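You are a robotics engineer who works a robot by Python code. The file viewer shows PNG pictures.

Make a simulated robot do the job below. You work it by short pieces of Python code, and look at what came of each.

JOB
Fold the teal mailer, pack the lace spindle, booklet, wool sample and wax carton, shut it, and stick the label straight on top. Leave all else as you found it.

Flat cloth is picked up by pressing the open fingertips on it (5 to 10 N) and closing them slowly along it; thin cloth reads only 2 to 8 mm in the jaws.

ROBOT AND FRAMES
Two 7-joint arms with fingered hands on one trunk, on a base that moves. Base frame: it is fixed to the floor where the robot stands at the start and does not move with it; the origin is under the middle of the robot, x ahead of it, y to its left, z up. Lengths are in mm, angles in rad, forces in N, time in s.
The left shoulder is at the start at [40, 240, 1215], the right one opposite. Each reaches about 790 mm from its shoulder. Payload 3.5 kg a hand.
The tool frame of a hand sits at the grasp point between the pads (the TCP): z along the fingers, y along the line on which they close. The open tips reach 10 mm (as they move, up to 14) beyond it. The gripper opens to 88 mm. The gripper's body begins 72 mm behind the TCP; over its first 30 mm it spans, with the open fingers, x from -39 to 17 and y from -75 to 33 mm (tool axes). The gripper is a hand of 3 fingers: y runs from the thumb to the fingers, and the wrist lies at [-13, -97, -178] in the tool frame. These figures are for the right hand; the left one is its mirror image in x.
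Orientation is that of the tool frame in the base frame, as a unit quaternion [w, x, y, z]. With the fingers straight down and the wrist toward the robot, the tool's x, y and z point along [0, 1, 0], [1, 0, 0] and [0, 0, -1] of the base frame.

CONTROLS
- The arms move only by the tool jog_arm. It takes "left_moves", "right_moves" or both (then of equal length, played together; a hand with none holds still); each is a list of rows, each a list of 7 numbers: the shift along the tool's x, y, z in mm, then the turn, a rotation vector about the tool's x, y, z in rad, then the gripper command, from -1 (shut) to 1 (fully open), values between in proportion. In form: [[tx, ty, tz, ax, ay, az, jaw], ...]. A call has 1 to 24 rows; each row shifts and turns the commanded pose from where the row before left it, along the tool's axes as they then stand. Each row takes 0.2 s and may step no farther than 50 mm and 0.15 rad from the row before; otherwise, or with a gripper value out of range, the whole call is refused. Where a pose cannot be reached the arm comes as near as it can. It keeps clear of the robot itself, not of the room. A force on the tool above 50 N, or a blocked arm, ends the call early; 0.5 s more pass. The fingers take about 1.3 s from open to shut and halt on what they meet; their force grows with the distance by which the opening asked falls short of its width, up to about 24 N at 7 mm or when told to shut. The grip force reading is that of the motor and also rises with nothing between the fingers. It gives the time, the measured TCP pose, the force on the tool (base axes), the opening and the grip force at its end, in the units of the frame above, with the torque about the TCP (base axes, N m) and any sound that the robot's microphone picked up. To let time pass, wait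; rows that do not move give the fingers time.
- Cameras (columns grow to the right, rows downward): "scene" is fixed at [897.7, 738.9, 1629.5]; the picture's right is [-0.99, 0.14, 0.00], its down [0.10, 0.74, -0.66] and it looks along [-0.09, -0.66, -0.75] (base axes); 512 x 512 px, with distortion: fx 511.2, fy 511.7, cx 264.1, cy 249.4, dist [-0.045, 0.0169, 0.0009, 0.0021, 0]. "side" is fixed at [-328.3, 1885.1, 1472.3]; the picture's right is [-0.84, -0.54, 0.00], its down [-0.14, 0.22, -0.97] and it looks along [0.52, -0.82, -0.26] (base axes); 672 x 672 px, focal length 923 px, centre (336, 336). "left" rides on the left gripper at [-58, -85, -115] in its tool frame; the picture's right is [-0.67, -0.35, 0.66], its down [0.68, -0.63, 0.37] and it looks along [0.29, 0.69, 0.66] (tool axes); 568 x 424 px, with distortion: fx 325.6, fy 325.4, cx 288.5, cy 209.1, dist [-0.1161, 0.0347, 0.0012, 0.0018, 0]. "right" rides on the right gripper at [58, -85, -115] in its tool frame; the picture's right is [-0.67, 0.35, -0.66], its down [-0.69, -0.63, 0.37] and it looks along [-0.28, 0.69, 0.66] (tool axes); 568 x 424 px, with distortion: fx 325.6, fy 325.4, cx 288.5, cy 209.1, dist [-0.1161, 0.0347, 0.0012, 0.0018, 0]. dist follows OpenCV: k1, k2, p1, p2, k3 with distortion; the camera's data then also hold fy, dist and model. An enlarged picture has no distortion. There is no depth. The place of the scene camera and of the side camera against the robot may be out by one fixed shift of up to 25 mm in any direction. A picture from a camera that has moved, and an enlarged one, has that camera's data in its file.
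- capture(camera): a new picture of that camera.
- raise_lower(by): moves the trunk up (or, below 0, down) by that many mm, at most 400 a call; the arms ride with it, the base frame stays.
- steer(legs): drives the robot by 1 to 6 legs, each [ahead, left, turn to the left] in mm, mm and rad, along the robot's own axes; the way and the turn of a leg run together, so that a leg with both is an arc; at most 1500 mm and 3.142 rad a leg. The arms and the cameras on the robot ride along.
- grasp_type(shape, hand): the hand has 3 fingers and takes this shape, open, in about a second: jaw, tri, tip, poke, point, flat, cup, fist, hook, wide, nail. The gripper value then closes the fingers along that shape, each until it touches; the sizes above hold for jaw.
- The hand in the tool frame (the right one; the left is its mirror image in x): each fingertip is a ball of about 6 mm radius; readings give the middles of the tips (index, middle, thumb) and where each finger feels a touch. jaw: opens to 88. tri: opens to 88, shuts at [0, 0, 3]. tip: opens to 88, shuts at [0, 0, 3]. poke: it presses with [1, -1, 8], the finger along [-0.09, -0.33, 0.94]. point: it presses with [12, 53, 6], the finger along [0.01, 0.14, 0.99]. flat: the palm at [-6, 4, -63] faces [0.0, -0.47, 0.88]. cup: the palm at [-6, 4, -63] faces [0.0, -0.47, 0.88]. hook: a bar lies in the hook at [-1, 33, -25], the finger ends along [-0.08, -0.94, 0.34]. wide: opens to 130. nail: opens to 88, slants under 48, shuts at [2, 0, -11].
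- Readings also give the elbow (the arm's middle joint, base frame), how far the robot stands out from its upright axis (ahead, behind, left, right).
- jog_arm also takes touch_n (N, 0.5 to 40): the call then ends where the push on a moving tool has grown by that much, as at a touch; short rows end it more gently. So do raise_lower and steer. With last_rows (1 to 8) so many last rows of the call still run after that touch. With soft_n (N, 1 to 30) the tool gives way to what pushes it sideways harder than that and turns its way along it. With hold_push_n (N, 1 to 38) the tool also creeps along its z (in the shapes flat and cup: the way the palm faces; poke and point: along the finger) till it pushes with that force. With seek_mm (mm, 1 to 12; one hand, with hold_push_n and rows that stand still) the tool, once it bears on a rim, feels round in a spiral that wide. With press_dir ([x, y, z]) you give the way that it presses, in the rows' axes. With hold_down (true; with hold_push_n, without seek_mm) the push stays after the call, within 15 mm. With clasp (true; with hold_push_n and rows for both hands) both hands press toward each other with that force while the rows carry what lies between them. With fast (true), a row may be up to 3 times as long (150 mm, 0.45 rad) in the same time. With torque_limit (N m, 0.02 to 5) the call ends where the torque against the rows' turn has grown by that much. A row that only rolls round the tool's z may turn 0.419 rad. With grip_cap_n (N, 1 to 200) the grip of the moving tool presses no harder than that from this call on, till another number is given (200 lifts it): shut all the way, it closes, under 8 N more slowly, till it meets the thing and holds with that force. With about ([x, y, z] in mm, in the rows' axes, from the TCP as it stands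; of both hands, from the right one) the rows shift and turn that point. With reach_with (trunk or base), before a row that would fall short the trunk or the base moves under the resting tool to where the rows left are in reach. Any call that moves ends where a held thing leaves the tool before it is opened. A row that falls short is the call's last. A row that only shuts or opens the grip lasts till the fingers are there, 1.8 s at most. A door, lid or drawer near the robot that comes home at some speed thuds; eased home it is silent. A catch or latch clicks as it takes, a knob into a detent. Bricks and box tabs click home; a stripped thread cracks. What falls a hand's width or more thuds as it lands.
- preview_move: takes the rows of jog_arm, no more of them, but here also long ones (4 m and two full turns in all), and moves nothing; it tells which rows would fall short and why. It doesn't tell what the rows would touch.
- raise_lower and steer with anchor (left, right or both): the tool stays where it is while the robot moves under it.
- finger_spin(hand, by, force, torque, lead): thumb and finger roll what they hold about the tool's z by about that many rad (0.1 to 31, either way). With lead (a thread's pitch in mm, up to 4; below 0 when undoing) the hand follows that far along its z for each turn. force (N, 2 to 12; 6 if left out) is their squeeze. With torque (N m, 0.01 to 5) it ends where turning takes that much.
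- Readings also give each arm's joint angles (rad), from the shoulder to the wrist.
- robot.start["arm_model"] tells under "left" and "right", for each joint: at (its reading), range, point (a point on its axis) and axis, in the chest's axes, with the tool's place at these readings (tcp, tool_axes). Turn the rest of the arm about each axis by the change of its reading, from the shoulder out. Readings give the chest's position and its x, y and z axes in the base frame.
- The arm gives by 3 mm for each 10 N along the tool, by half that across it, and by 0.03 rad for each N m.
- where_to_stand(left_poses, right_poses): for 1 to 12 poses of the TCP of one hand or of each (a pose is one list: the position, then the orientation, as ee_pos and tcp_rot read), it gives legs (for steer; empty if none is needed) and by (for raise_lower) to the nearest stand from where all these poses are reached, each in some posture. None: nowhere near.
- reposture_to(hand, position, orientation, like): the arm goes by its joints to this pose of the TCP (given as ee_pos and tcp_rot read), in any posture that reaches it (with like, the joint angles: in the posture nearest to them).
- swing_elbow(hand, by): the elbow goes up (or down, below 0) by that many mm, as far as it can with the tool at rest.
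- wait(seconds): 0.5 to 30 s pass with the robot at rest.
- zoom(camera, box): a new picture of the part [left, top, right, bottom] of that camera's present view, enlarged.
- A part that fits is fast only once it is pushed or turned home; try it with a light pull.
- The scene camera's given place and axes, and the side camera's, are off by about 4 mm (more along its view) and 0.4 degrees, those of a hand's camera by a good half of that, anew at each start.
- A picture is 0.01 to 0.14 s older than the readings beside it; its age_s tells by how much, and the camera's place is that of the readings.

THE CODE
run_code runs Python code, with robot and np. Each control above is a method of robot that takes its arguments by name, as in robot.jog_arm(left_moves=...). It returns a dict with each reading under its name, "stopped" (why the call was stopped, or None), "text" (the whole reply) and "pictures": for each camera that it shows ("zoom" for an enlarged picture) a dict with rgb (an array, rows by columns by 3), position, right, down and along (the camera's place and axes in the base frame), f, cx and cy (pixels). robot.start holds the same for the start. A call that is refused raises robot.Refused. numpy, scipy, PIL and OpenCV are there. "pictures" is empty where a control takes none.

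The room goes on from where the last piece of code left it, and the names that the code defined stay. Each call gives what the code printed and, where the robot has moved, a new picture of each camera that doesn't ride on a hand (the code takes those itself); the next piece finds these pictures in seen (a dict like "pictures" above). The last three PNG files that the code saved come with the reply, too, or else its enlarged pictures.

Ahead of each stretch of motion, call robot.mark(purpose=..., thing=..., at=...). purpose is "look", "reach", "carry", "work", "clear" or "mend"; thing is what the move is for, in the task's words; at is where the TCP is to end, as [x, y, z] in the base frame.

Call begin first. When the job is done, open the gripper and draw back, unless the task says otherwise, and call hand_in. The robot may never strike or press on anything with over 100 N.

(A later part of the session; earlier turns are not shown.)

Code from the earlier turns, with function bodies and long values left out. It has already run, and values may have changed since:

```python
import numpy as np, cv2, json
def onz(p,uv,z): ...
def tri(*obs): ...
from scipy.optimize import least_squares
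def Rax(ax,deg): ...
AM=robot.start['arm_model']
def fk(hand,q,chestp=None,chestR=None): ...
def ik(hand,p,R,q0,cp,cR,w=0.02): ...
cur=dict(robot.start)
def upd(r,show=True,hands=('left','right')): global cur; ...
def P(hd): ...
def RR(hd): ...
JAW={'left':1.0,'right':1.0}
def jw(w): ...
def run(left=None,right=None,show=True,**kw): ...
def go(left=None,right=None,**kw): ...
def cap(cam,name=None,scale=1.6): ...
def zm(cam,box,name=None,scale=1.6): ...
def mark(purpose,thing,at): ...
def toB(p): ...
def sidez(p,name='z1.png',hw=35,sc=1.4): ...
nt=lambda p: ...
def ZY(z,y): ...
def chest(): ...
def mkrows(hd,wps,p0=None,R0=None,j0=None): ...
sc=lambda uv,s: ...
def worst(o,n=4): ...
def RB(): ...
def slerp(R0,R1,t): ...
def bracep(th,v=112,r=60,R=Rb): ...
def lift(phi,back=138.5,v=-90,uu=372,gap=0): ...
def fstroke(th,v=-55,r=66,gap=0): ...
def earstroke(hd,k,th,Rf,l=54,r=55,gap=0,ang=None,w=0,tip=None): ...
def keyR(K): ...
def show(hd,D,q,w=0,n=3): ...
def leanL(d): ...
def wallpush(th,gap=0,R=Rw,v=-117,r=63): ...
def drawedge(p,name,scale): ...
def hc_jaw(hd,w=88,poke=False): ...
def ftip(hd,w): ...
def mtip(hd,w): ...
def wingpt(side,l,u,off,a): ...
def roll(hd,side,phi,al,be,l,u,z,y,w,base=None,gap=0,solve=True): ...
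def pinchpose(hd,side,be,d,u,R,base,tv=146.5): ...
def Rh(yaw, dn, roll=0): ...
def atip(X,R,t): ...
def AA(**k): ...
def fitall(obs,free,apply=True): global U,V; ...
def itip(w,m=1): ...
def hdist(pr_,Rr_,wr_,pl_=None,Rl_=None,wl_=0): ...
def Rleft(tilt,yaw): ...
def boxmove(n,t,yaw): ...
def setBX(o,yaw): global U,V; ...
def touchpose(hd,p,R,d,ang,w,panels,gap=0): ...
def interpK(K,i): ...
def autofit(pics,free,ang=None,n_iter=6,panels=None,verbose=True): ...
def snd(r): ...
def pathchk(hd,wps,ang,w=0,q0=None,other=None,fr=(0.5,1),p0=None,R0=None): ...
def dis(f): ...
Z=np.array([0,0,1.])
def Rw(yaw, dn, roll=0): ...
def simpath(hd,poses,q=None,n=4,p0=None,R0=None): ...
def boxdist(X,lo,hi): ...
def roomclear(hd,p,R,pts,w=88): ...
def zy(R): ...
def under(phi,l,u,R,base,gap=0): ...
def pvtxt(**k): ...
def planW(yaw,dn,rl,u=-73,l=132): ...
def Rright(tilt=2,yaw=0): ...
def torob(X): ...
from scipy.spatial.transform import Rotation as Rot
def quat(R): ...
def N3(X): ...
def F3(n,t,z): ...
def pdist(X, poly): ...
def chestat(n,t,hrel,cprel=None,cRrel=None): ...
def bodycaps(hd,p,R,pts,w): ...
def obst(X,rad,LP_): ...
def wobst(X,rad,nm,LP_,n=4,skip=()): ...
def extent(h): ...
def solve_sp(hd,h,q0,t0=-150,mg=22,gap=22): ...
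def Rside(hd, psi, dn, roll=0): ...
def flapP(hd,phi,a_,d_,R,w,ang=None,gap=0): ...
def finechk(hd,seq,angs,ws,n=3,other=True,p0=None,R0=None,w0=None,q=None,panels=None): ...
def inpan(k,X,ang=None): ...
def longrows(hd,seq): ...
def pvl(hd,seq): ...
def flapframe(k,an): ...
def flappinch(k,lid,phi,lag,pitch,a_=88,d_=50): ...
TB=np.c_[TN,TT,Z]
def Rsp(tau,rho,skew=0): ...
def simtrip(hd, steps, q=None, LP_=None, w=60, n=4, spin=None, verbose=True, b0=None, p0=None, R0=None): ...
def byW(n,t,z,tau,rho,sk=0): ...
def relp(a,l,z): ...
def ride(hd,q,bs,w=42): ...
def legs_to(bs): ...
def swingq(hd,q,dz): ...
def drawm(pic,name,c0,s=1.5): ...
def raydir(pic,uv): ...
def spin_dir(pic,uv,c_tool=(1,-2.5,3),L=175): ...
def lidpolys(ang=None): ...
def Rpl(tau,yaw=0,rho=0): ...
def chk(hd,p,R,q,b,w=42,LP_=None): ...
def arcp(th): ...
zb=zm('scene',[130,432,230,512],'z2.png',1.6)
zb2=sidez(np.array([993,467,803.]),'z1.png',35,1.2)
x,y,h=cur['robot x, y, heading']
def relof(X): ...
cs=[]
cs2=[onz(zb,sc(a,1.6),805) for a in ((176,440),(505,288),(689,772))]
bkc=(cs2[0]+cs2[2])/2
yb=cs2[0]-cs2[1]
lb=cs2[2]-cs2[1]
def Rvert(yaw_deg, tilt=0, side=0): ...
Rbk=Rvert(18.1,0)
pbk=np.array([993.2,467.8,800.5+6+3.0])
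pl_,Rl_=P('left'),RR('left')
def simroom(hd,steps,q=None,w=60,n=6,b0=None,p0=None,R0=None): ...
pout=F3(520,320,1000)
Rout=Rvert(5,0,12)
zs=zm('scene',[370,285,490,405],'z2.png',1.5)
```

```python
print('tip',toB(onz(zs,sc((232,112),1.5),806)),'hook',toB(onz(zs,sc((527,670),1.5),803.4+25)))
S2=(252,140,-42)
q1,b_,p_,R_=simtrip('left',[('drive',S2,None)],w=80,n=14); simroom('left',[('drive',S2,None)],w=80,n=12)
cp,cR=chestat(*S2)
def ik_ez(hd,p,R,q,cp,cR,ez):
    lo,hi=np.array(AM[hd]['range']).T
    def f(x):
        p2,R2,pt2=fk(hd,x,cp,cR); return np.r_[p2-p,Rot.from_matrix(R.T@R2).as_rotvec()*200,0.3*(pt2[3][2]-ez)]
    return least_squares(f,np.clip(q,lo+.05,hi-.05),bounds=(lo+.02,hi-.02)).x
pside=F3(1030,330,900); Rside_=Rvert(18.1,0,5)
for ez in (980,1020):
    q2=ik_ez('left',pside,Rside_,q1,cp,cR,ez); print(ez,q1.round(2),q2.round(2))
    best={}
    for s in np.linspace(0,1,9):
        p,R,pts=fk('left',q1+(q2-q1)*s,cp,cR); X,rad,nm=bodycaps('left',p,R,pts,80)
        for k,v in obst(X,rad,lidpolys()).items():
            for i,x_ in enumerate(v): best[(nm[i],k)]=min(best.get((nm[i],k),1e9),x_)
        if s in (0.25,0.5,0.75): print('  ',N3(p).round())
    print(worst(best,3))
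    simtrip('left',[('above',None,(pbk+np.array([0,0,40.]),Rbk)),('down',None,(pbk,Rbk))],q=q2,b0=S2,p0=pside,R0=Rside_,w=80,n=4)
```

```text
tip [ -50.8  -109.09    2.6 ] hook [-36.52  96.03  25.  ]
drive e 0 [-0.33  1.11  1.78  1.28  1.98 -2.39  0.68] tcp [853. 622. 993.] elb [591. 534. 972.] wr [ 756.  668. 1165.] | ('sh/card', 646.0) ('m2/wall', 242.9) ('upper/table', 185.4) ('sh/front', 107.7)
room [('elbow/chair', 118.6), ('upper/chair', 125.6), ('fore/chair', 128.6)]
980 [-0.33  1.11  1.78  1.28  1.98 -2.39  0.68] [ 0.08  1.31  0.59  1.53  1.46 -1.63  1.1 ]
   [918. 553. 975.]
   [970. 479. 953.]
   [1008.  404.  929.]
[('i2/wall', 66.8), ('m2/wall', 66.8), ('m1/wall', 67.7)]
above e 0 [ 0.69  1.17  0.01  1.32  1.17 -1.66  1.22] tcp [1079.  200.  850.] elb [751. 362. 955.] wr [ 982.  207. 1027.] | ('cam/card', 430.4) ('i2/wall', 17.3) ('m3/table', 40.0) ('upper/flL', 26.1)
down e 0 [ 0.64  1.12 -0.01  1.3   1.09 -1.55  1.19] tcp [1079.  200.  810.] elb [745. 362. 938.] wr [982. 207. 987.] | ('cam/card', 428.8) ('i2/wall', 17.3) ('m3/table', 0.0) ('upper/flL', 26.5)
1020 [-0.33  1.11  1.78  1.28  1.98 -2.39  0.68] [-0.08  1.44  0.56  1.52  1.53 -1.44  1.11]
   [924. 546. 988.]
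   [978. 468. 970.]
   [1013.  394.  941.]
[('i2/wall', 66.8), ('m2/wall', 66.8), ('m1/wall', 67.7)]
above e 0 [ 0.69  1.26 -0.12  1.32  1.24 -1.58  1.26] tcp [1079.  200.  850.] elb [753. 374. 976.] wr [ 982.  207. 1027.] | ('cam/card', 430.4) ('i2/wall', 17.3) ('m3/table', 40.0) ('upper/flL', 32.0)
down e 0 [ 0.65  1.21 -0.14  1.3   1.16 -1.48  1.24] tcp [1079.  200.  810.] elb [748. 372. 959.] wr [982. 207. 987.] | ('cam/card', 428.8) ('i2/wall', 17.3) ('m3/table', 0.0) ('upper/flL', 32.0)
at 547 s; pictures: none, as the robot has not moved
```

```python
S2=(252,150,-39.5)
ride('right',np.array(cur['right_joint angles']),[S2]); simroom('left',[('drive',S2,None)],w=80,n=12)
mark('reach','booklet',pbk)
r=robot.steer(legs=legs_to([S2])); upd(r)
def basent():
    x,y,h=cur['robot x, y, heading']; return np.r_[nt(np.array([x,y,0]))[:2],np.degrees(h)-14.7]
print(basent(), N3(P('left')))
cp,cR=chest(); q1=np.array(cur['left_joint angles'])
q2=ik_ez('left',pside,Rside_,q1,cp,cR,1025); print(q1,q2.round(2))
simtrip('left',[('above',None,(pbk+np.array([0,0,40.]),Rbk)),('down',None,(pbk,Rbk))],q=q2,p0=pside,R0=Rside_,w=80,n=4)
```

```text
right (252, 150, -39.5) right wall 205 dispenser 145
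room [('elbow/chair', 116.4), ('upper/chair', 123.4), ('fore/chair', 126.4)]
t 550.2 stopped: None
 left pos [646.3, 834.2, 997.9] F [-0.5, -1.0, -0.3] T [-0.01, 0.01, -0.02] w 80.4 g 0.2
 right pos [426.1, -264.6, 931.4] F [-0.7, 0.3, -0.4] T [-0.02, -0.02, -0.01] w 73.9 g 0.1
  stops so far: 1, the hardest at 52 N
[251.38 144.44 -40.08] [836.8 642.9 997.9]
[-0.33  1.11  1.78  1.28  1.98 -2.39  0.69] [ 0.06  1.46  0.4   1.51  1.51 -1.43  1.13]
above e 0 [ 0.79  1.21 -0.17  1.29  1.21 -1.6   1.25] tcp [1079.  200.  850.] elb [754. 372. 972.] wr [ 982.  207. 1027.] | ('cam/card', 430.4) ('i2/wall', 17.3) ('m3/table', 40.0) ('upper/flL', 36.2)
down e 0 [ 0.74  1.17 -0.19  1.26  1.13 -1.5   1.24] tcp [1079.  200.  810.] elb [748. 372. 955.] wr [982. 207. 987.] | ('cam/card', 428.8) ('i2/wall', 17.3) ('m3/table', 0.0) ('upper/flL', 36.4)
at 550 s; pictures: scene, side
```

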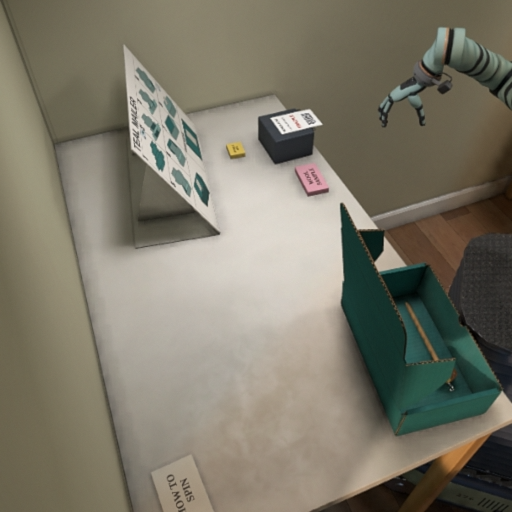

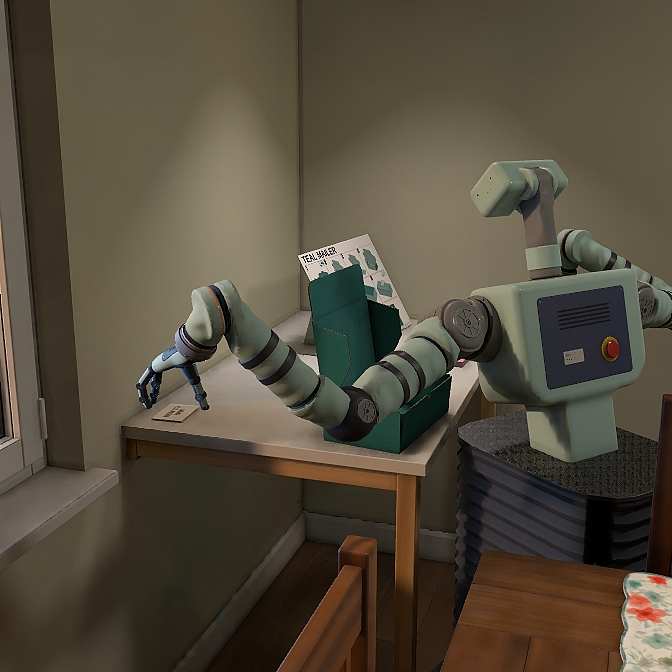

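```python
mark('reach','booklet',pbk)
r=robot.reposture_to(hand='left',position=[float(v) for v in pside],orientation=[float(v) for v in quat(Rside_)],like=[float(v) for v in q2]); upd(r)
print(cur['left_joint angles'], N3(np.array(cur['left_elbow'])), N3(P('left')))
simtrip('left',[('above',None,(pbk+np.array([0,0,30.]),Rbk)),('down',None,(pbk,Rbk))],w=80,n=4)
PLb=cap('left','L_b1.png',1.5)
```

```text
t 552.3 stopped: None
 left pos [911.5, 578.7, 899.2] F [0.4, -1.0, 0.6] T [0.02, -0.03, -0.04] w 80.6 g 0.0
 right pos [429.0, -264.1, 932.4] F [-0.2, -0.1, 0.1] T [-0.04, 0.0, -0.02] w 73.9 g 0.1
  stops so far: 1, the hardest at 52 N
[0.024, 1.463, 0.443, 1.524, 1.52, -1.442, 1.14] [ 681.8  491.1 1021.9] [1028.5  328.5  899.2]
above e 0 [ 0.77  1.19 -0.17  1.28  1.18 -1.58  1.25] tcp [1079.  200.  840.] elb [752. 372. 966.] wr [ 982.  207. 1017.] | ('cam/card', 429.9) ('i2/wall', 17.3) ('m3/table', 30.0) ('upper/flL', 36.0)
down e 0 [ 0.74  1.16 -0.18  1.26  1.13 -1.5   1.23] tcp [1079.  200.  810.] elb [748. 371. 954.] wr [982. 207. 987.] | ('cam/card', 428.8) ('i2/wall', 17.3) ('m3/table', 0.0) ('upper/flL', 36.0)
at 552 s; pictures: scene, side, L_b1.png
```

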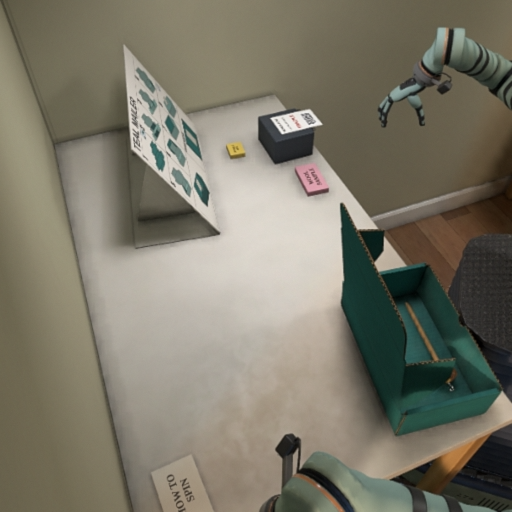

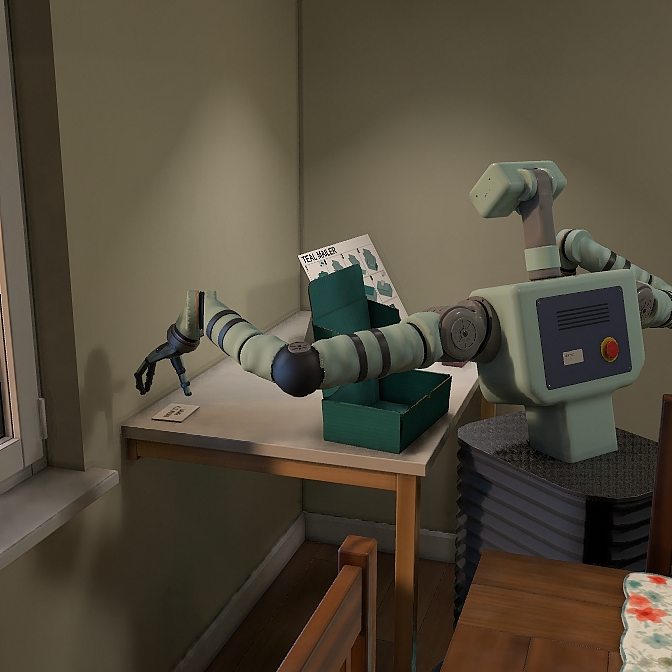

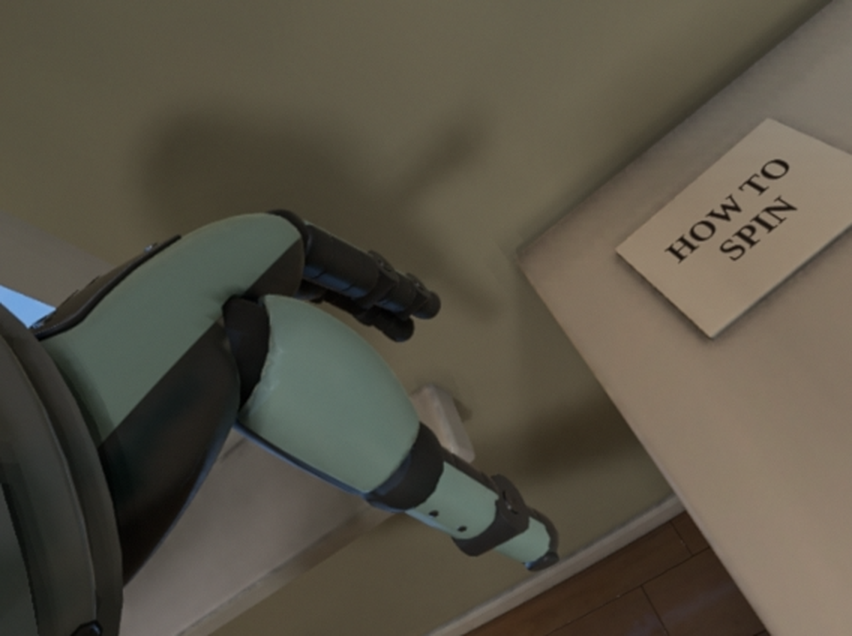

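```python
c3=[onz(PLb,sc(uv,1.5),805.2) for uv in ((768,119),(616,248),(711,334))]
print(np.round(c3,1), (c3[0]+c3[2])/2, cur['left_fingertips'])
print('table corner',N3(onz(PLb,sc((517,262),1.5),800.5)))
```

```text
[[1042.   429.1  805.2]
 [1012.2  522.9  805.2]
 [ 946.8  501.4  805.2]] [994.4  465.24 805.2 ] [[-5.4, 43.9, 4.5], [9.2, 45.6, 3.0], [0.7, -46.7, 1.6]]
table corner [1153.2  295.9  800.5]
at 552 s; pictures: none, as the robot has not moved
```

```python
Rbk=Rvert(18.0,1.0); pbk=np.array([994.0,466.0,800.5+6+3.0])+Rbk@np.array([0,1.0,0])
mark('reach','booklet',pbk)
r=go(left=[(pbk+np.array([0,0,30.])-TB@np.array([8,-15,0.]),Rbk,jw(79),30),(pbk+np.array([0,0,9.]),Rbk,jw(79),14)],show=False)
print(P('left'),pbk,r['stopped'])
r=go(left=[(pbk-np.array([0,0,4.]),Rbk,jw(79),2.5)],touch_n=2.5)
print(cur['left_fingertips'],[ (P('left')+RR('left')@np.array(t)).round(1) for t in cur['left_fingertips']], N3(np.array(cur['left_elbow'])))
PLb2=cap('left','L_b2.png',1.5)
Sd=cap('side'); zb2=sidez(np.array([993,467,815.]),'z1.png',35,1.2)
```

```text
[995.5 467.4 819. ] [994.95 466.31 809.52] None
t 556.7 stopped: stopped in row 6 (left hand): the force on the tool changed by as much as was asked; the commanded pose now lies on the row's line, as far along as the tool got
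 left pos [994.4, 467.5, 809.1] F [-0.2, 0.0, 1.6] T [-0.01, 0.0, -0.02] w 79.2 g 0.1
 right pos [428.9, -264.6, 932.2] F [0.9, 0.4, 0.1] T [0.0, 0.01, -0.02] w 73.9 g 0.1
  left_touch: [None, [5.6, 47.5, 9.8], [-0.2, -47.1, 8.0]]
  left joints allow a turn about the tool's z of: [1.396, -1.222]
  stops so far: 1, the hardest at 52 N
  stopped in row 6 (left hand): the force on the tool changed by as much as was asked; the commanded pose now lies on the row's line, as far along as the tool got
[[-5.4, 43.9, 4.5], [9.2, 45.6, 3.0], [0.8, -45.8, 1.8]] [array([1037.9,  476. ,  805.4]), array([1035. ,  490.4,  807. ]), array([950.6, 454.1, 806.4])] [749.  375.9 967.2]
at 557 s; pictures: scene, side, L_b2.png, z1.png
```

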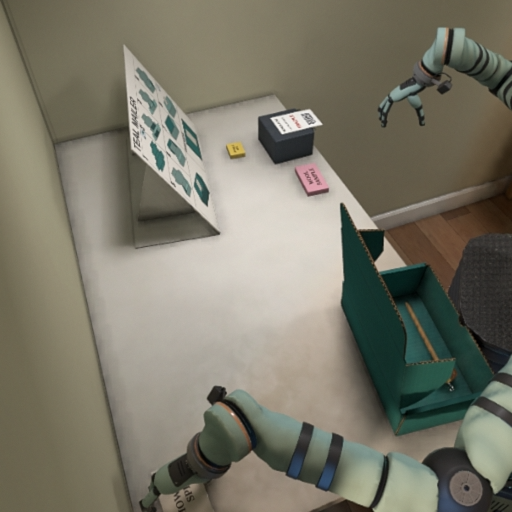

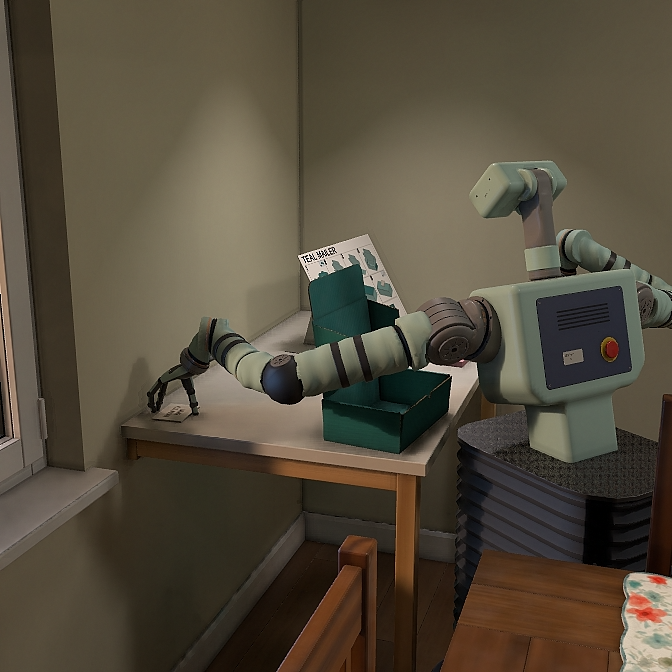

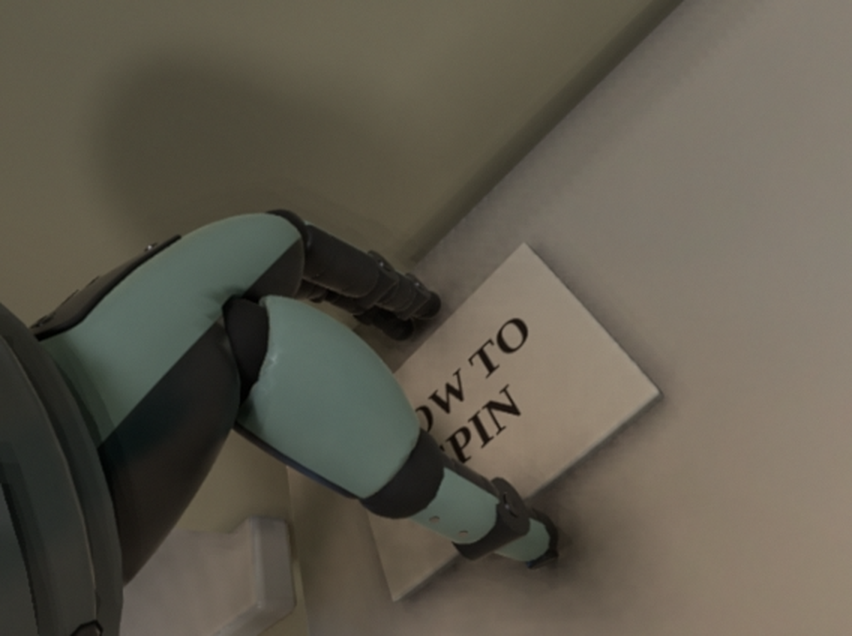

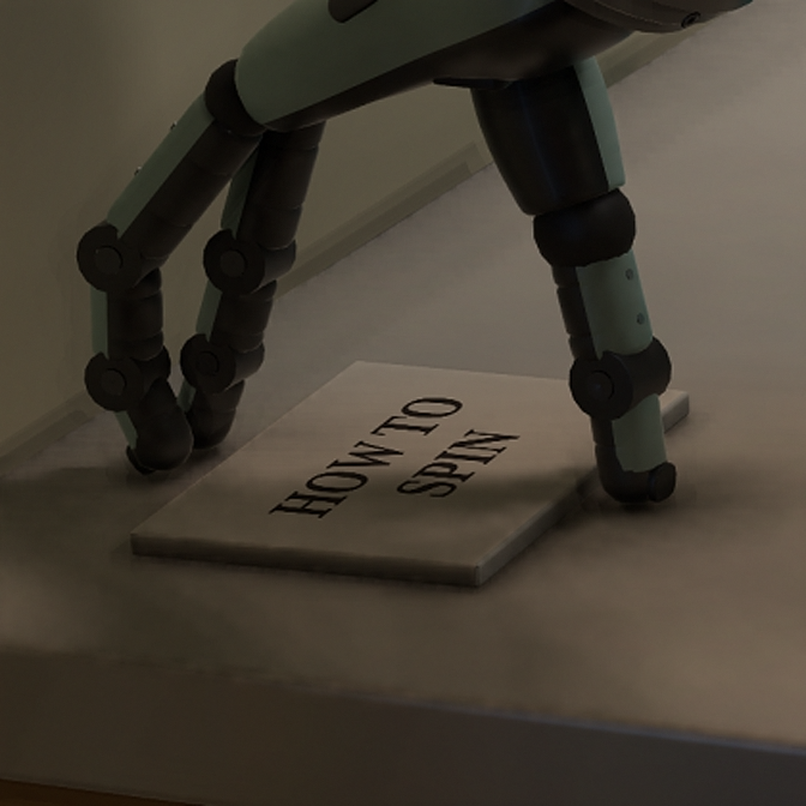

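```python
r=run(left=[[0,0,0,0,0,0,-1.0]],grip_cap_n=10,hold_push_n=3)
print(cur['left_fingertips'],[ (P('left')+RR('left')@np.array(t)).round(1) for t in cur['left_fingertips']])
Sd=cap('side'); zb2=sidez(np.array([993,467,815.]),'z1.png',35,1.2)
PLb2=cap('left','L_b2.png',1.5)
```

```text
t 557.6 stopped: None
 left pos [994.8, 467.4, 809.2] F [-0.2, 0.0, 3.3] T [-0.04, 0.1, -0.01] w 63.2 g 1.1
 right pos [427.4, -264.5, 931.7] F [0.3, -0.4, -0.2] T [0.02, 0.04, 0.03] w 73.9 g 0.0
  left_touch: [[-4.9, 35.0, 5.1], [8.5, 36.4, 6.5], [-1.6, -40.5, 6.1]]
  left joints allow a turn about the tool's z of: [1.396, -1.222]
  stops so far: 1, the hardest at 52 N
[[-5.7, 38.8, 2.9], [9.0, 38.5, 1.7], [-0.6, -40.7, 2.3]] [array([1033.5,  473.9,  807. ]), array([1028.7,  487.8,  808.2]), array([956.3, 454.4, 806.2])]
at 558 s; pictures: scene, side, z1.png, L_b2.png
```

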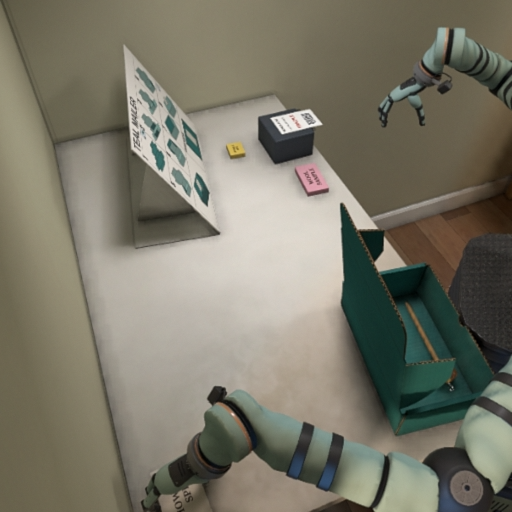

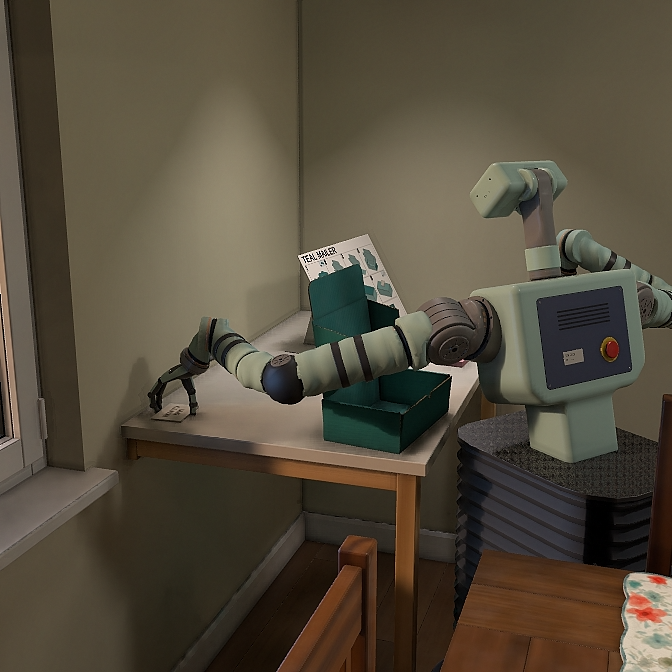

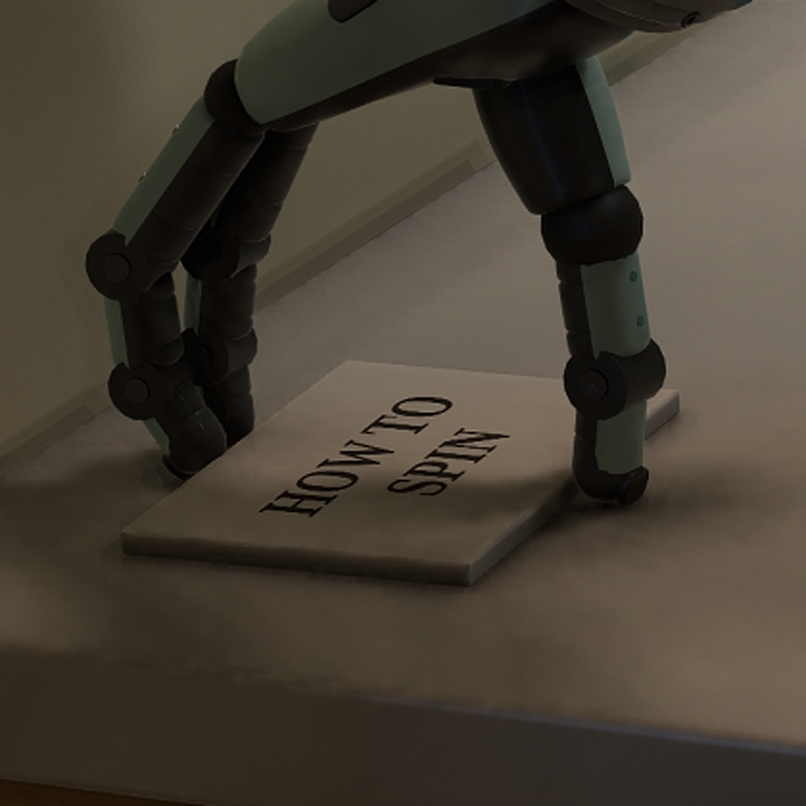

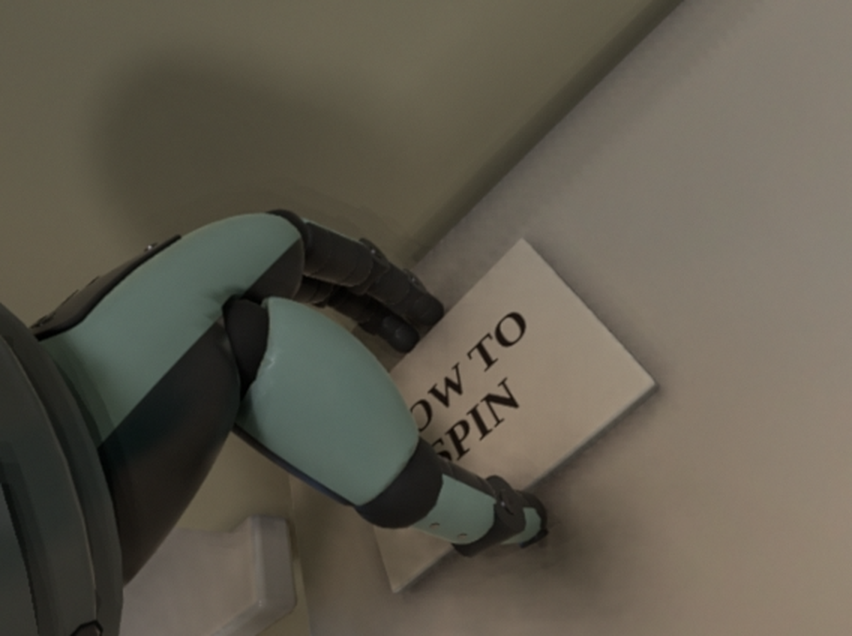

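```python
a=np.radians(1.3)
Rt=RR('left').T@Rvert(18.0,-0.3); print(Rot.from_matrix(Rt).as_rotvec())
rows=[[0,0,0.3,a/2,0,0,-1.0],[0,0,0.3,a/2,0,0,-1.0],[0,0,0,0,0,0,-1.0],[0,0,0,0,0,0,-1.0]]
# check sign: rotation about +x takes +y toward +z (down) -> fingers lower
r=run(left=rows,grip_cap_n=10,hold_push_n=3.5)
print(cur['left_fingertips'],[ (P('left')+RR('left')@np.array(t)).round(1) for t in cur['left_fingertips']])
Sd=cap('side'); zb2=sidez(np.array([993,467,815.]),'z1.png',35,1.2)
```

```text
[ 0.02 -0.01 -0.  ]
t 558.6 stopped: None
 left pos [995.1, 467.7, 809.7] F [-0.8, -0.2, 4.6] T [0.03, -0.04, -0.04] w 62.7 g 5.1
 right pos [427.7, -264.6, 931.6] F [-0.7, 0.0, 0.4] T [-0.03, -0.03, 0.01] w 73.9 g 0.2
  left_mean force: [-0.74, -0.68, 5.08]
  left_touch: [[-4.8, 34.3, 4.2], [7.2, 36.5, 6.9], [0.2, -36.5, 5.5]]
  right_mean force: [-0.16, 0.29, -0.11]
  left joints allow a turn about the tool's z of: [1.222, -1.222]
  stops so far: 1, the hardest at 52 N
[[-4.7, 38.5, 2.9], [8.5, 38.3, 2.9], [-0.6, -40.7, 2.3]] [array([1033.2,  475. ,  806.9]), array([1029. ,  487.5,  807. ]), array([956.5, 454.7, 807.2])]
at 559 s; pictures: scene, side, z1.png
```

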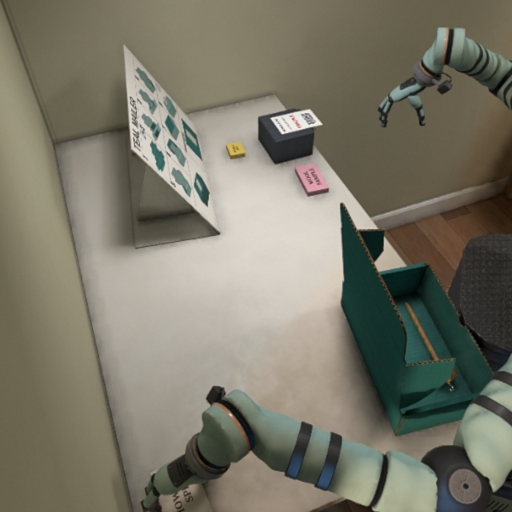

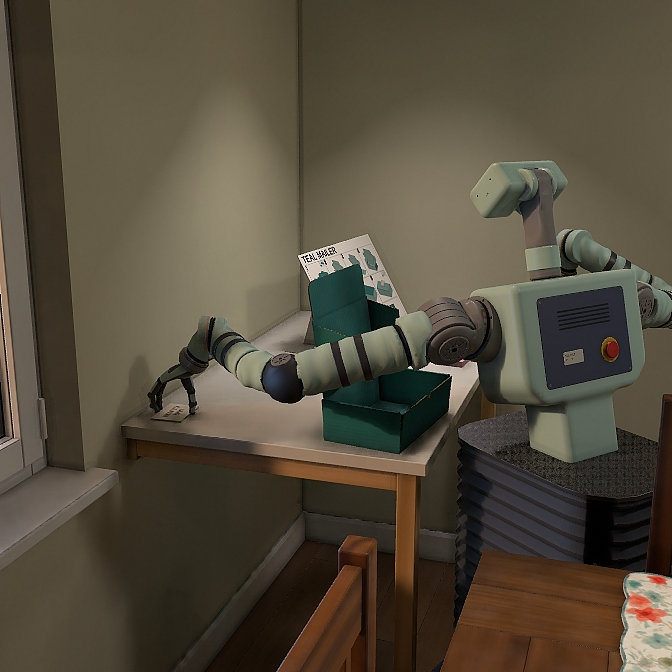

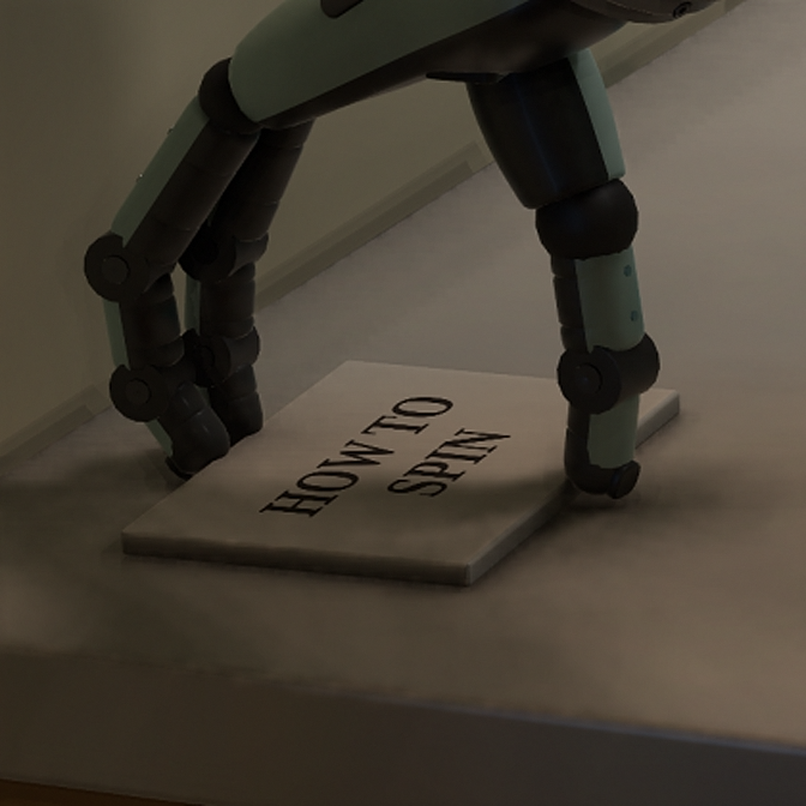

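```python
mark('carry','booklet',P('left')+np.array([0,0,20.]))
r=run(left=[[0,0,-5,0,0,0,-1.0],[0,0,-7,0,0,0,-1.0],[0,0,-8,0,0,0,-1.0]],grip_cap_n=6)
print(cur['left_fingertips'])
Sd=cap('side'); zb2=sidez(np.array([993,467,825.]),'z1.png',35,1.2)
PLb3=cap('left','L_b3.png',1.5)
```

```text
t 559.7 stopped: stopped in row 3 (left hand): the held thing left the tool; the commanded pose is now the measured one
 left pos [995.1, 469.2, 819.2] F [0.3, 0.4, -0.3] T [0.01, -0.01, 0.02] w 38.5 g 6.4
 right pos [429.0, -264.1, 931.4] F [-0.6, -0.4, 0.9] T [0.01, 0.01, -0.03] w 73.9 g 0.0
  left joints allow a turn about the tool's z of: [1.222, -1.222]
  stops so far: 1, the hardest at 52 N
  stopped in row 3 (left hand): the held thing left the tool; the commanded pose is now the measured one
[[-4.8, 24.8, 3.5], [9.0, 27.0, 2.6], [-0.3, -22.0, 1.9]]
at 561 s; pictures: scene, side, z1.png, L_b3.png
```

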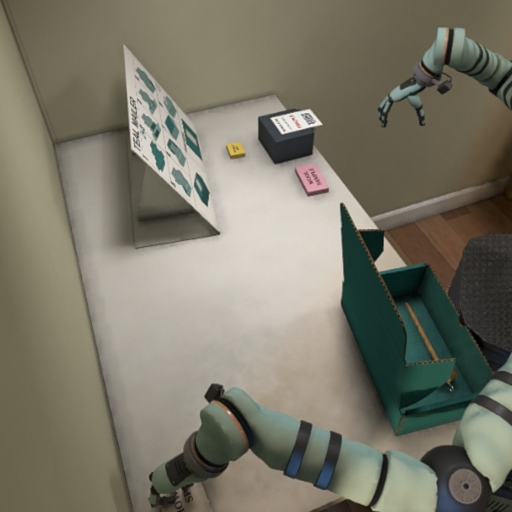

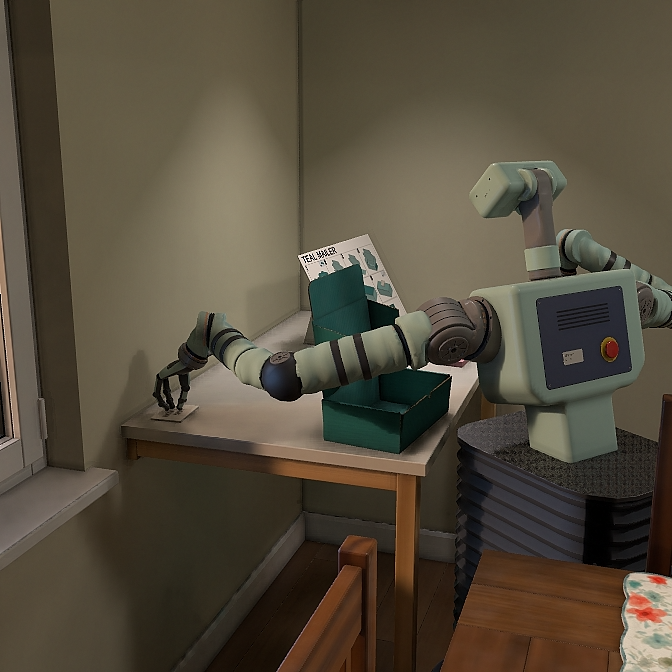

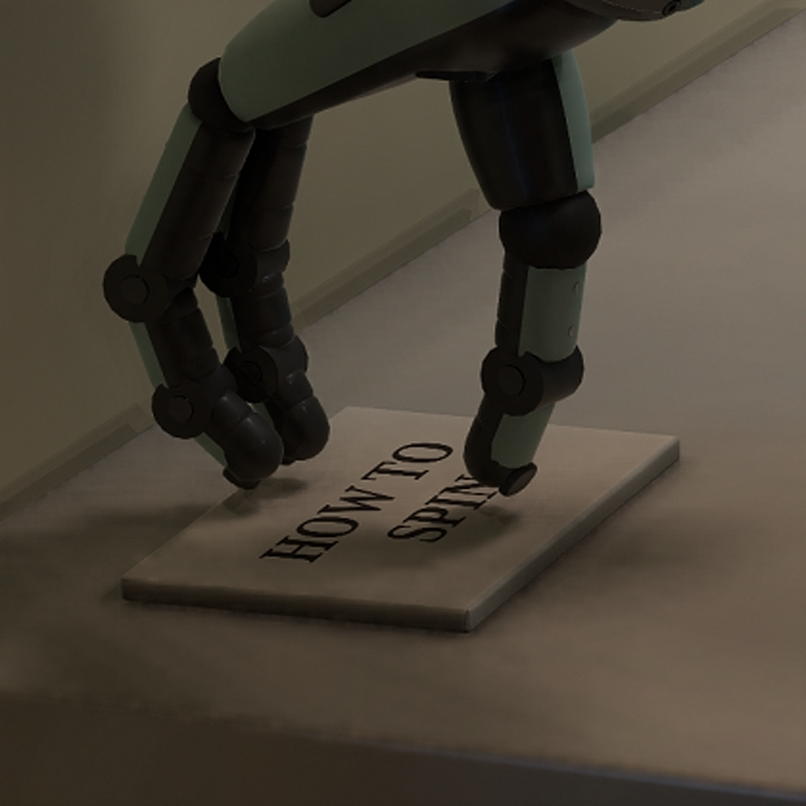

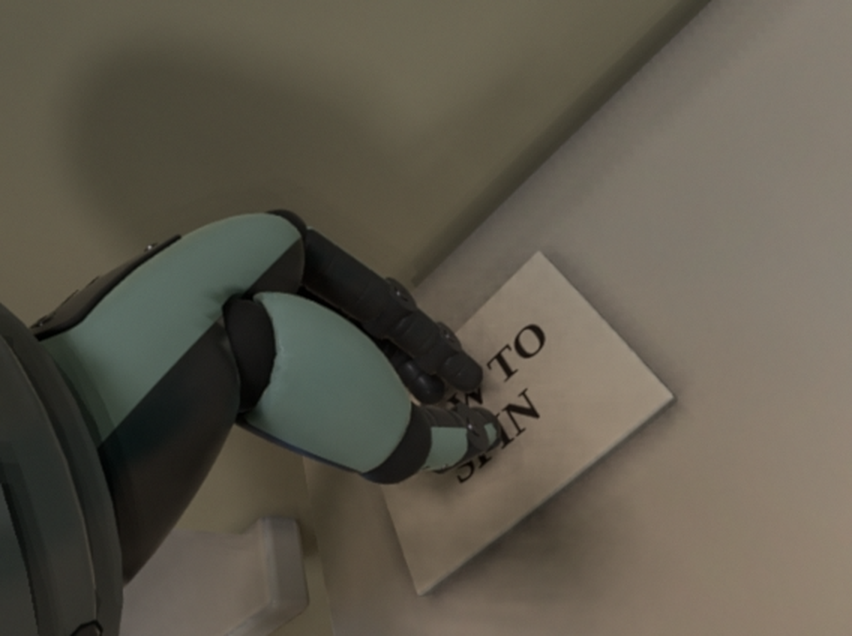

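```python
c3=[onz(PLb3,sc(uv,1.5),805.2) for uv in ((540,251),(674,397),(421,594))]
bkc=(c3[0]+c3[2])/2; yb=c3[0]-c3[1]; print(N3(bkc),np.degrees(np.arctan2(yb[1],yb[0]))-14.7, np.degrees(np.arctan2(*(c3[2]-c3[1])[[1,0]]))-90-14.7)
def Redge(psi,dn,up=True,roll=0):
    a=np.radians(psi); d=np.radians(dn)
    z=np.array([np.cos(d)*np.sin(a),-np.cos(d)*np.cos(a),-np.sin(d)])
    return TB@ZY(z,np.array([0,0,1. if up else -1.]))@Rax(Z,roll)
cp,cR=chest(); q0=np.array(cur['left_joint angles']); lo,hi=np.array(AM['left']['range']).T
def jogsim(q,p0,R0,p1,R1,n=8,hd='left'):
    em=0
    for s in np.linspace(0,1,n+1)[1:]:
        q,e1,e2,pts=ik(hd,p0+(p1-p0)*s,slerp(R0,R1,s),q,cp,cR); em=max(em,e1,e2*3)
    return q,em,pts
for n_ in (840,900,960):
  pd=F3(n_,270,812); qd,_,_=jogsim(q0,P('left'),RR('left'),pd,Rvert(38,0))
  for psi in (0,25,45):
    for dn in (15,30):
        p=F3(n_,318,803); R=Redge(psi,dn)
        q,e,pts=jogsim(qd,pd,Rvert(38,0),p,R,10)
        X,rad,nm=bodycaps('left',p,R,pts,30); best={}
        for k,v in obst(X,rad,lidpolys()).items():
            if k in('table',): continue
            for i,x_ in enumerate(v): best[(nm[i],k)]=min(best.get((nm[i],k),1e9),x_)
        rc={k:v for k,v in roomclear('left',p,R,pts,30).items() if k[0][0] not in 'im' and k[0]!='t3'}
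        print(n_,psi,dn,'e',round(e),q.round(2),'elb',N3(pts[3]).round(),'wr',N3(pts[5]).round(),worst(best,1),worst(rc,1))
```

```text
[1081.2  200.3  805.2] 3.352622677000163 3.250554186676087
840 0 15 e 0 [-0.13  0.99  0.17  1.03 -0.72  2.11  0.39] elb [602. 499. 894.] wr [853. 515. 756.] [('upper/sL', 93.2)] [('t2/tab', 33.1)]
840 0 30 e 0 [-0.3   1.19  0.11  1.2  -0.52  1.82  0.46] elb [606. 529. 955.] wr [853. 520. 808.] [('sh/front', 112.7)] [('t2/tab', 37.8)]
840 25 15 e 0 [-0.32  0.63  0.55  1.45 -0.61  1.46  0.69] elb [496. 499. 848.] wr [768. 502. 756.] [('upper/front', 98.9)] [('t2/tab', 31.1)]
840 25 30 e 0 [-0.52  0.85  0.46  1.6  -0.4   1.16  0.74] elb [503. 546. 917.] wr [766. 507. 808.] [('sh/front', 116.5)] [('t2/tab', 35.4)]
840 45 15 e 53 [-0.69  1.04  0.07  2.03 -1.57 -1.06  2.98] elb [512. 566. 972.] wr [670. 406. 793.] [('wrist/sL', 76.8)] [('t2/tab', 26.9)]
840 45 30 e 0 [-0.48  0.46  0.64  1.88 -0.65  0.74  1.07] elb [424. 500. 852.] wr [706. 470. 808.] [('cam/sL', 101.1)] [('t2/tab', 30.2)]
900 0 15 e 0 [ 0.23  1.07 -0.11  0.56 -0.85  2.44  0.2 ] elb [674. 443. 898.] wr [912. 515. 756.] [('upper/sL', 72.5)] [('t2/tab', 33.1)]
900 0 30 e 0 [ 0.04  1.24 -0.16  0.84 -0.58  2.03  0.4 ] elb [662. 485. 944.] wr [913. 520. 808.] [('upper/sL', 99.1)] [('t2/tab', 37.8)]
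900 25 15 e 0 [-0.17  0.81  0.42  1.2  -0.5   1.51  0.62] elb [562. 494. 862.] wr [828. 502. 756.] [('upper/sL', 88.3)] [('t2/tab', 31.1)]
900 25 30 e 0 [-0.37  1.03  0.32  1.37 -0.27  1.22  0.68] elb [567. 535. 928.] wr [826. 507. 808.] [('sh/front', 113.8)] [('t2/tab', 35.4)]
900 45 15 e 0 [-0.16  0.42  0.73  1.54 -0.71  1.07  0.86] elb [487. 444. 800.] wr [770. 466. 756.] [('upper/front', 73.3)] [('t2/tab', 26.9)]
900 45 30 e 0 [-0.39  0.66  0.56  1.7  -0.45  0.7   0.97] elb [487. 513. 864.] wr [766. 470. 808.] [('upper/front', 108.3)] [('t2/tab', 30.2)]
960 0 15 e 20 [ 0.55  1.1  -0.75  0.19 -0.57  2.63  0.05] elb [716. 391. 908.] wr [941. 509. 773.] [('upper/flL', 53.0)] [('t2/tab', 33.1)]
960 0 30 e 8 [ 0.59  1.17 -0.75  0.2  -0.69  2.49  0.15] elb [726. 395. 930.] wr [959. 517. 815.] [('upper/flL', 53.3)] [('t2/tab', 37.8)]
960 25 15 e 0 [ 0.06  0.95  0.22  0.86 -0.45  1.66  0.55] elb [631. 466. 878.] wr [888. 502. 756.] [('upper/sL', 74.6)] [('t2/tab', 31.1)]
960 25 30 e 0 [-0.13  1.16  0.1   1.07 -0.21  1.35  0.64] elb [628. 507. 935.] wr [886. 507. 808.] [('upper/sL', 103.9)] [('t2/tab', 35.4)]
960 45 15 e 0 [-0.05  0.6   0.63  1.3  -0.58  1.08  0.77] elb [550. 450. 817.] wr [830. 466. 756.] [('upper/sL', 63.2)] [('t2/tab', 26.9)]
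960 45 30 e 0 [-0.26  0.83  0.47  1.47 -0.3   0.74  0.87] elb [550. 510. 878.] wr [826. 470. 808.] [('upper/sL', 99.2)] [('t2/tab', 30.2)]
at 561 s; pictures: none, as the robot has not moved
```

```python
TM=np.array([9,28.5,2.8]); TH=np.array([0,-28,2.2]); TI=np.array([-5,27.5,3.5])
def dragpose(c,yawn,z=805.2+6,side=35,tilt=5.2,off=10):
    R=Rvert(14.7+yawn,tilt,side); a=np.radians(yawn)
    m=F3(c[0]+off*np.sin(a),c[1]-off*np.cos(a),z)
    return m-R@((TM+TH)/2),R
pD0,RD0=dragpose((1081.2,200.3),3.3)
print([N3(pD0+RD0@t).round(1) for t in (TI,TM,TH)])
pD1,RD1=dragpose((965,283),25)
simtrip('left',[('ab',None,(pD0+np.array([0,0,8.]),RD0)),('dn',None,(pD0,RD0)),('drag',None,(pD1,RD1))],w=44,n=4)
mark('mend','booklet',pD0)
r=go(left=[(pD0+np.array([0,0,7.]),RD0,jw(44),30)],grip_cap_n=200,show=False); print(r['stopped'],cur['left_fingertips'])
r=go(left=[(pD0-np.array([0,0,5.]),RD0,jw(44),3)],touch_n=3)
print([N3(P('left')+RR('left')@np.array(t)).round(1) for t in cur['left_fingertips']])
Sd=cap('side'); zb2=sidez(np.array([993,467,825.]),'z1.png',35,1.2)
```

```text
[array([1108.9,  183.5,  818.3]), array([1109.9,  195.5,  810.9]), array([1053.6,  185.2,  811.5])]
ab e 0 [ 0.43  1.14  0.1   1.33  1.32 -0.9   1.03] tcp [1081.  188.  824.] elb [710. 422. 928.] wr [966. 294. 953.] | ('cam/card', 446.6) ('m1/wall', 24.2) ('m3/table', 10.2) ('upper/flL', 48.8)
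dn e 0 [ 0.43  1.13  0.1   1.32  1.31 -0.89  1.02] tcp [1081.  188.  816.] elb [709. 420. 924.] wr [966. 294. 945.] | ('cam/card', 498.5) ('m1/wall', 26.5) ('m3/table', 4.2) ('upper/flL', 71.0)
drag e 0 [-0.09  0.93  0.5   1.97  0.87 -1.24  1.75] tcp [970. 272. 816.] elb [598. 494. 881.] wr [823. 327. 945.] | ('cam/card', 506.2) ('m1/wall', 57.6) ('m3/table', 4.2) ('wrist/lid', 76.0)
None [[-4.8, 27.0, 3.9], [9.6, 27.9, 4.3], [-0.2, -28.3, 3.6]]
t 564.4 stopped: stopped in row 4 (left hand): the force on the tool changed by as much as was asked; the commanded pose now lies on the row's line, as far along as the tool got
 left pos [997.7, 456.5, 817.2] F [0.1, 0.2, 0.2] T [0.01, -0.01, -0.01] w 41.9 g 0.1
 right pos [428.8, -264.0, 931.4] F [-0.8, -0.5, -0.6] T [0.01, -0.03, 0.01] w 73.9 g 0.1
  left joints allow a turn about the tool's z of: [1.222, -1.745]
  stops so far: 1, the hardest at 52 N
  stopped in row 4 (left hand): the force on the tool changed by as much as was asked; the commanded pose now lies on the row's line, as far along as the tool got
[array([1108.1,  183.8,  819.2]), array([1109.1,  195.4,  810.7]), array([1053.1,  184.5,  811.9])]
at 564 s; pictures: scene, side, z1.png
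```

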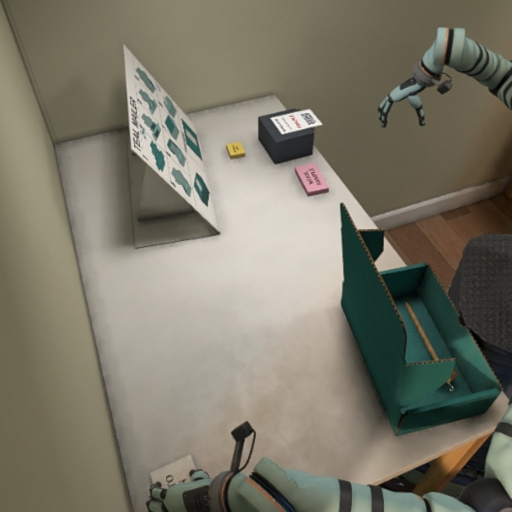

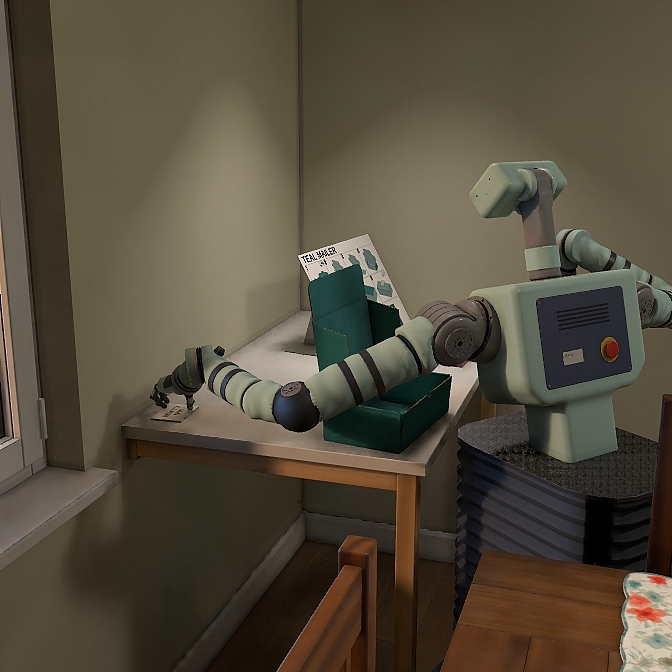

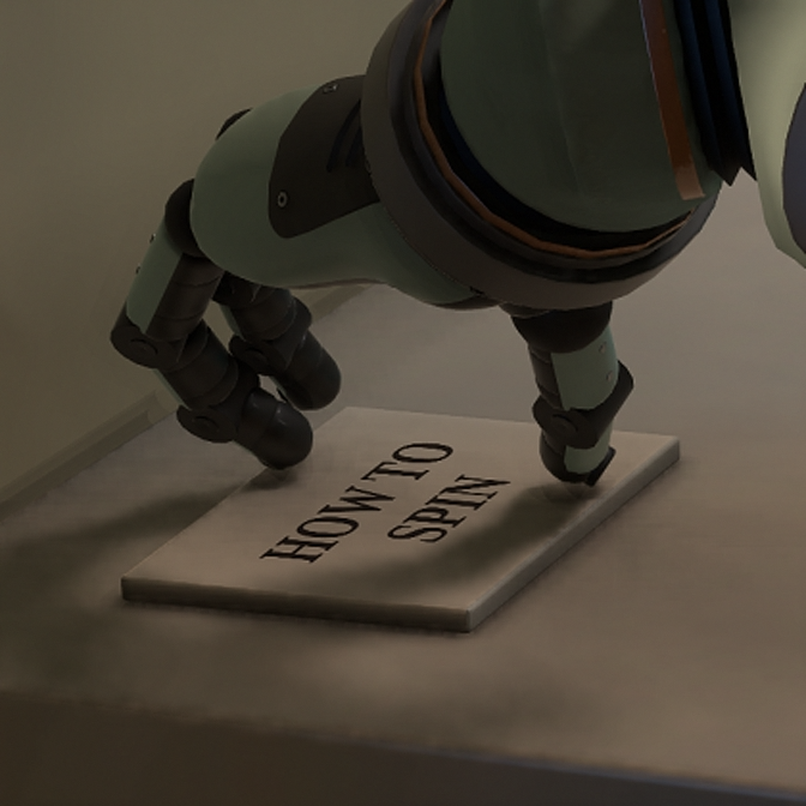

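```python
pdn=[float(v) for v in RR('left').T@np.array([0,0,-1.])]
p_s,R_s=P('left'),RR('left')
dz=p_s[2]-pD0[2]
pD1,RD1=dragpose((975,258),22); pD1=pD1+np.array([0,0,dz])
rows=[[0,0,0,0,0,0,JAW['left']]]*2+mkrows('left',[(pD1,RD1,None,14)])
mark('mend','booklet',pD1)
r=run(left=rows,hold_push_n=4,press_dir=pdn)
print([N3(P('left')+RR('left')@np.array(t)).round(1) for t in cur['left_fingertips']])
Sd=cap('side'); zb2=sidez(F3(975,258,815.),'z1.png',40,1.2)
PLb4=cap('left','L_b4.png',1.5)
```

```text
t 567.1 stopped: None
 left pos [884.6, 485.8, 812.9] F [0.1, -0.1, 1.1] T [-0.04, -0.01, 0.02] w 43.1 g 0.1
 right pos [428.6, -264.2, 931.4] F [0.0, 0.6, 0.7] T [0.04, -0.02, -0.03] w 73.9 g 0.0
  left_touch: [None, None, [3.3, -30.5, 10.0]]
  left joints allow a turn about the tool's z of: [5.934, -1.047]
  stops so far: 1, the hardest at 52 N
[array([1006.2,  249.9,  815. ]), array([1002. ,  261.1,  807.9]), array([953.9, 232.8, 807.4])]
at 567 s; pictures: scene, side, z1.png, L_b4.png
```

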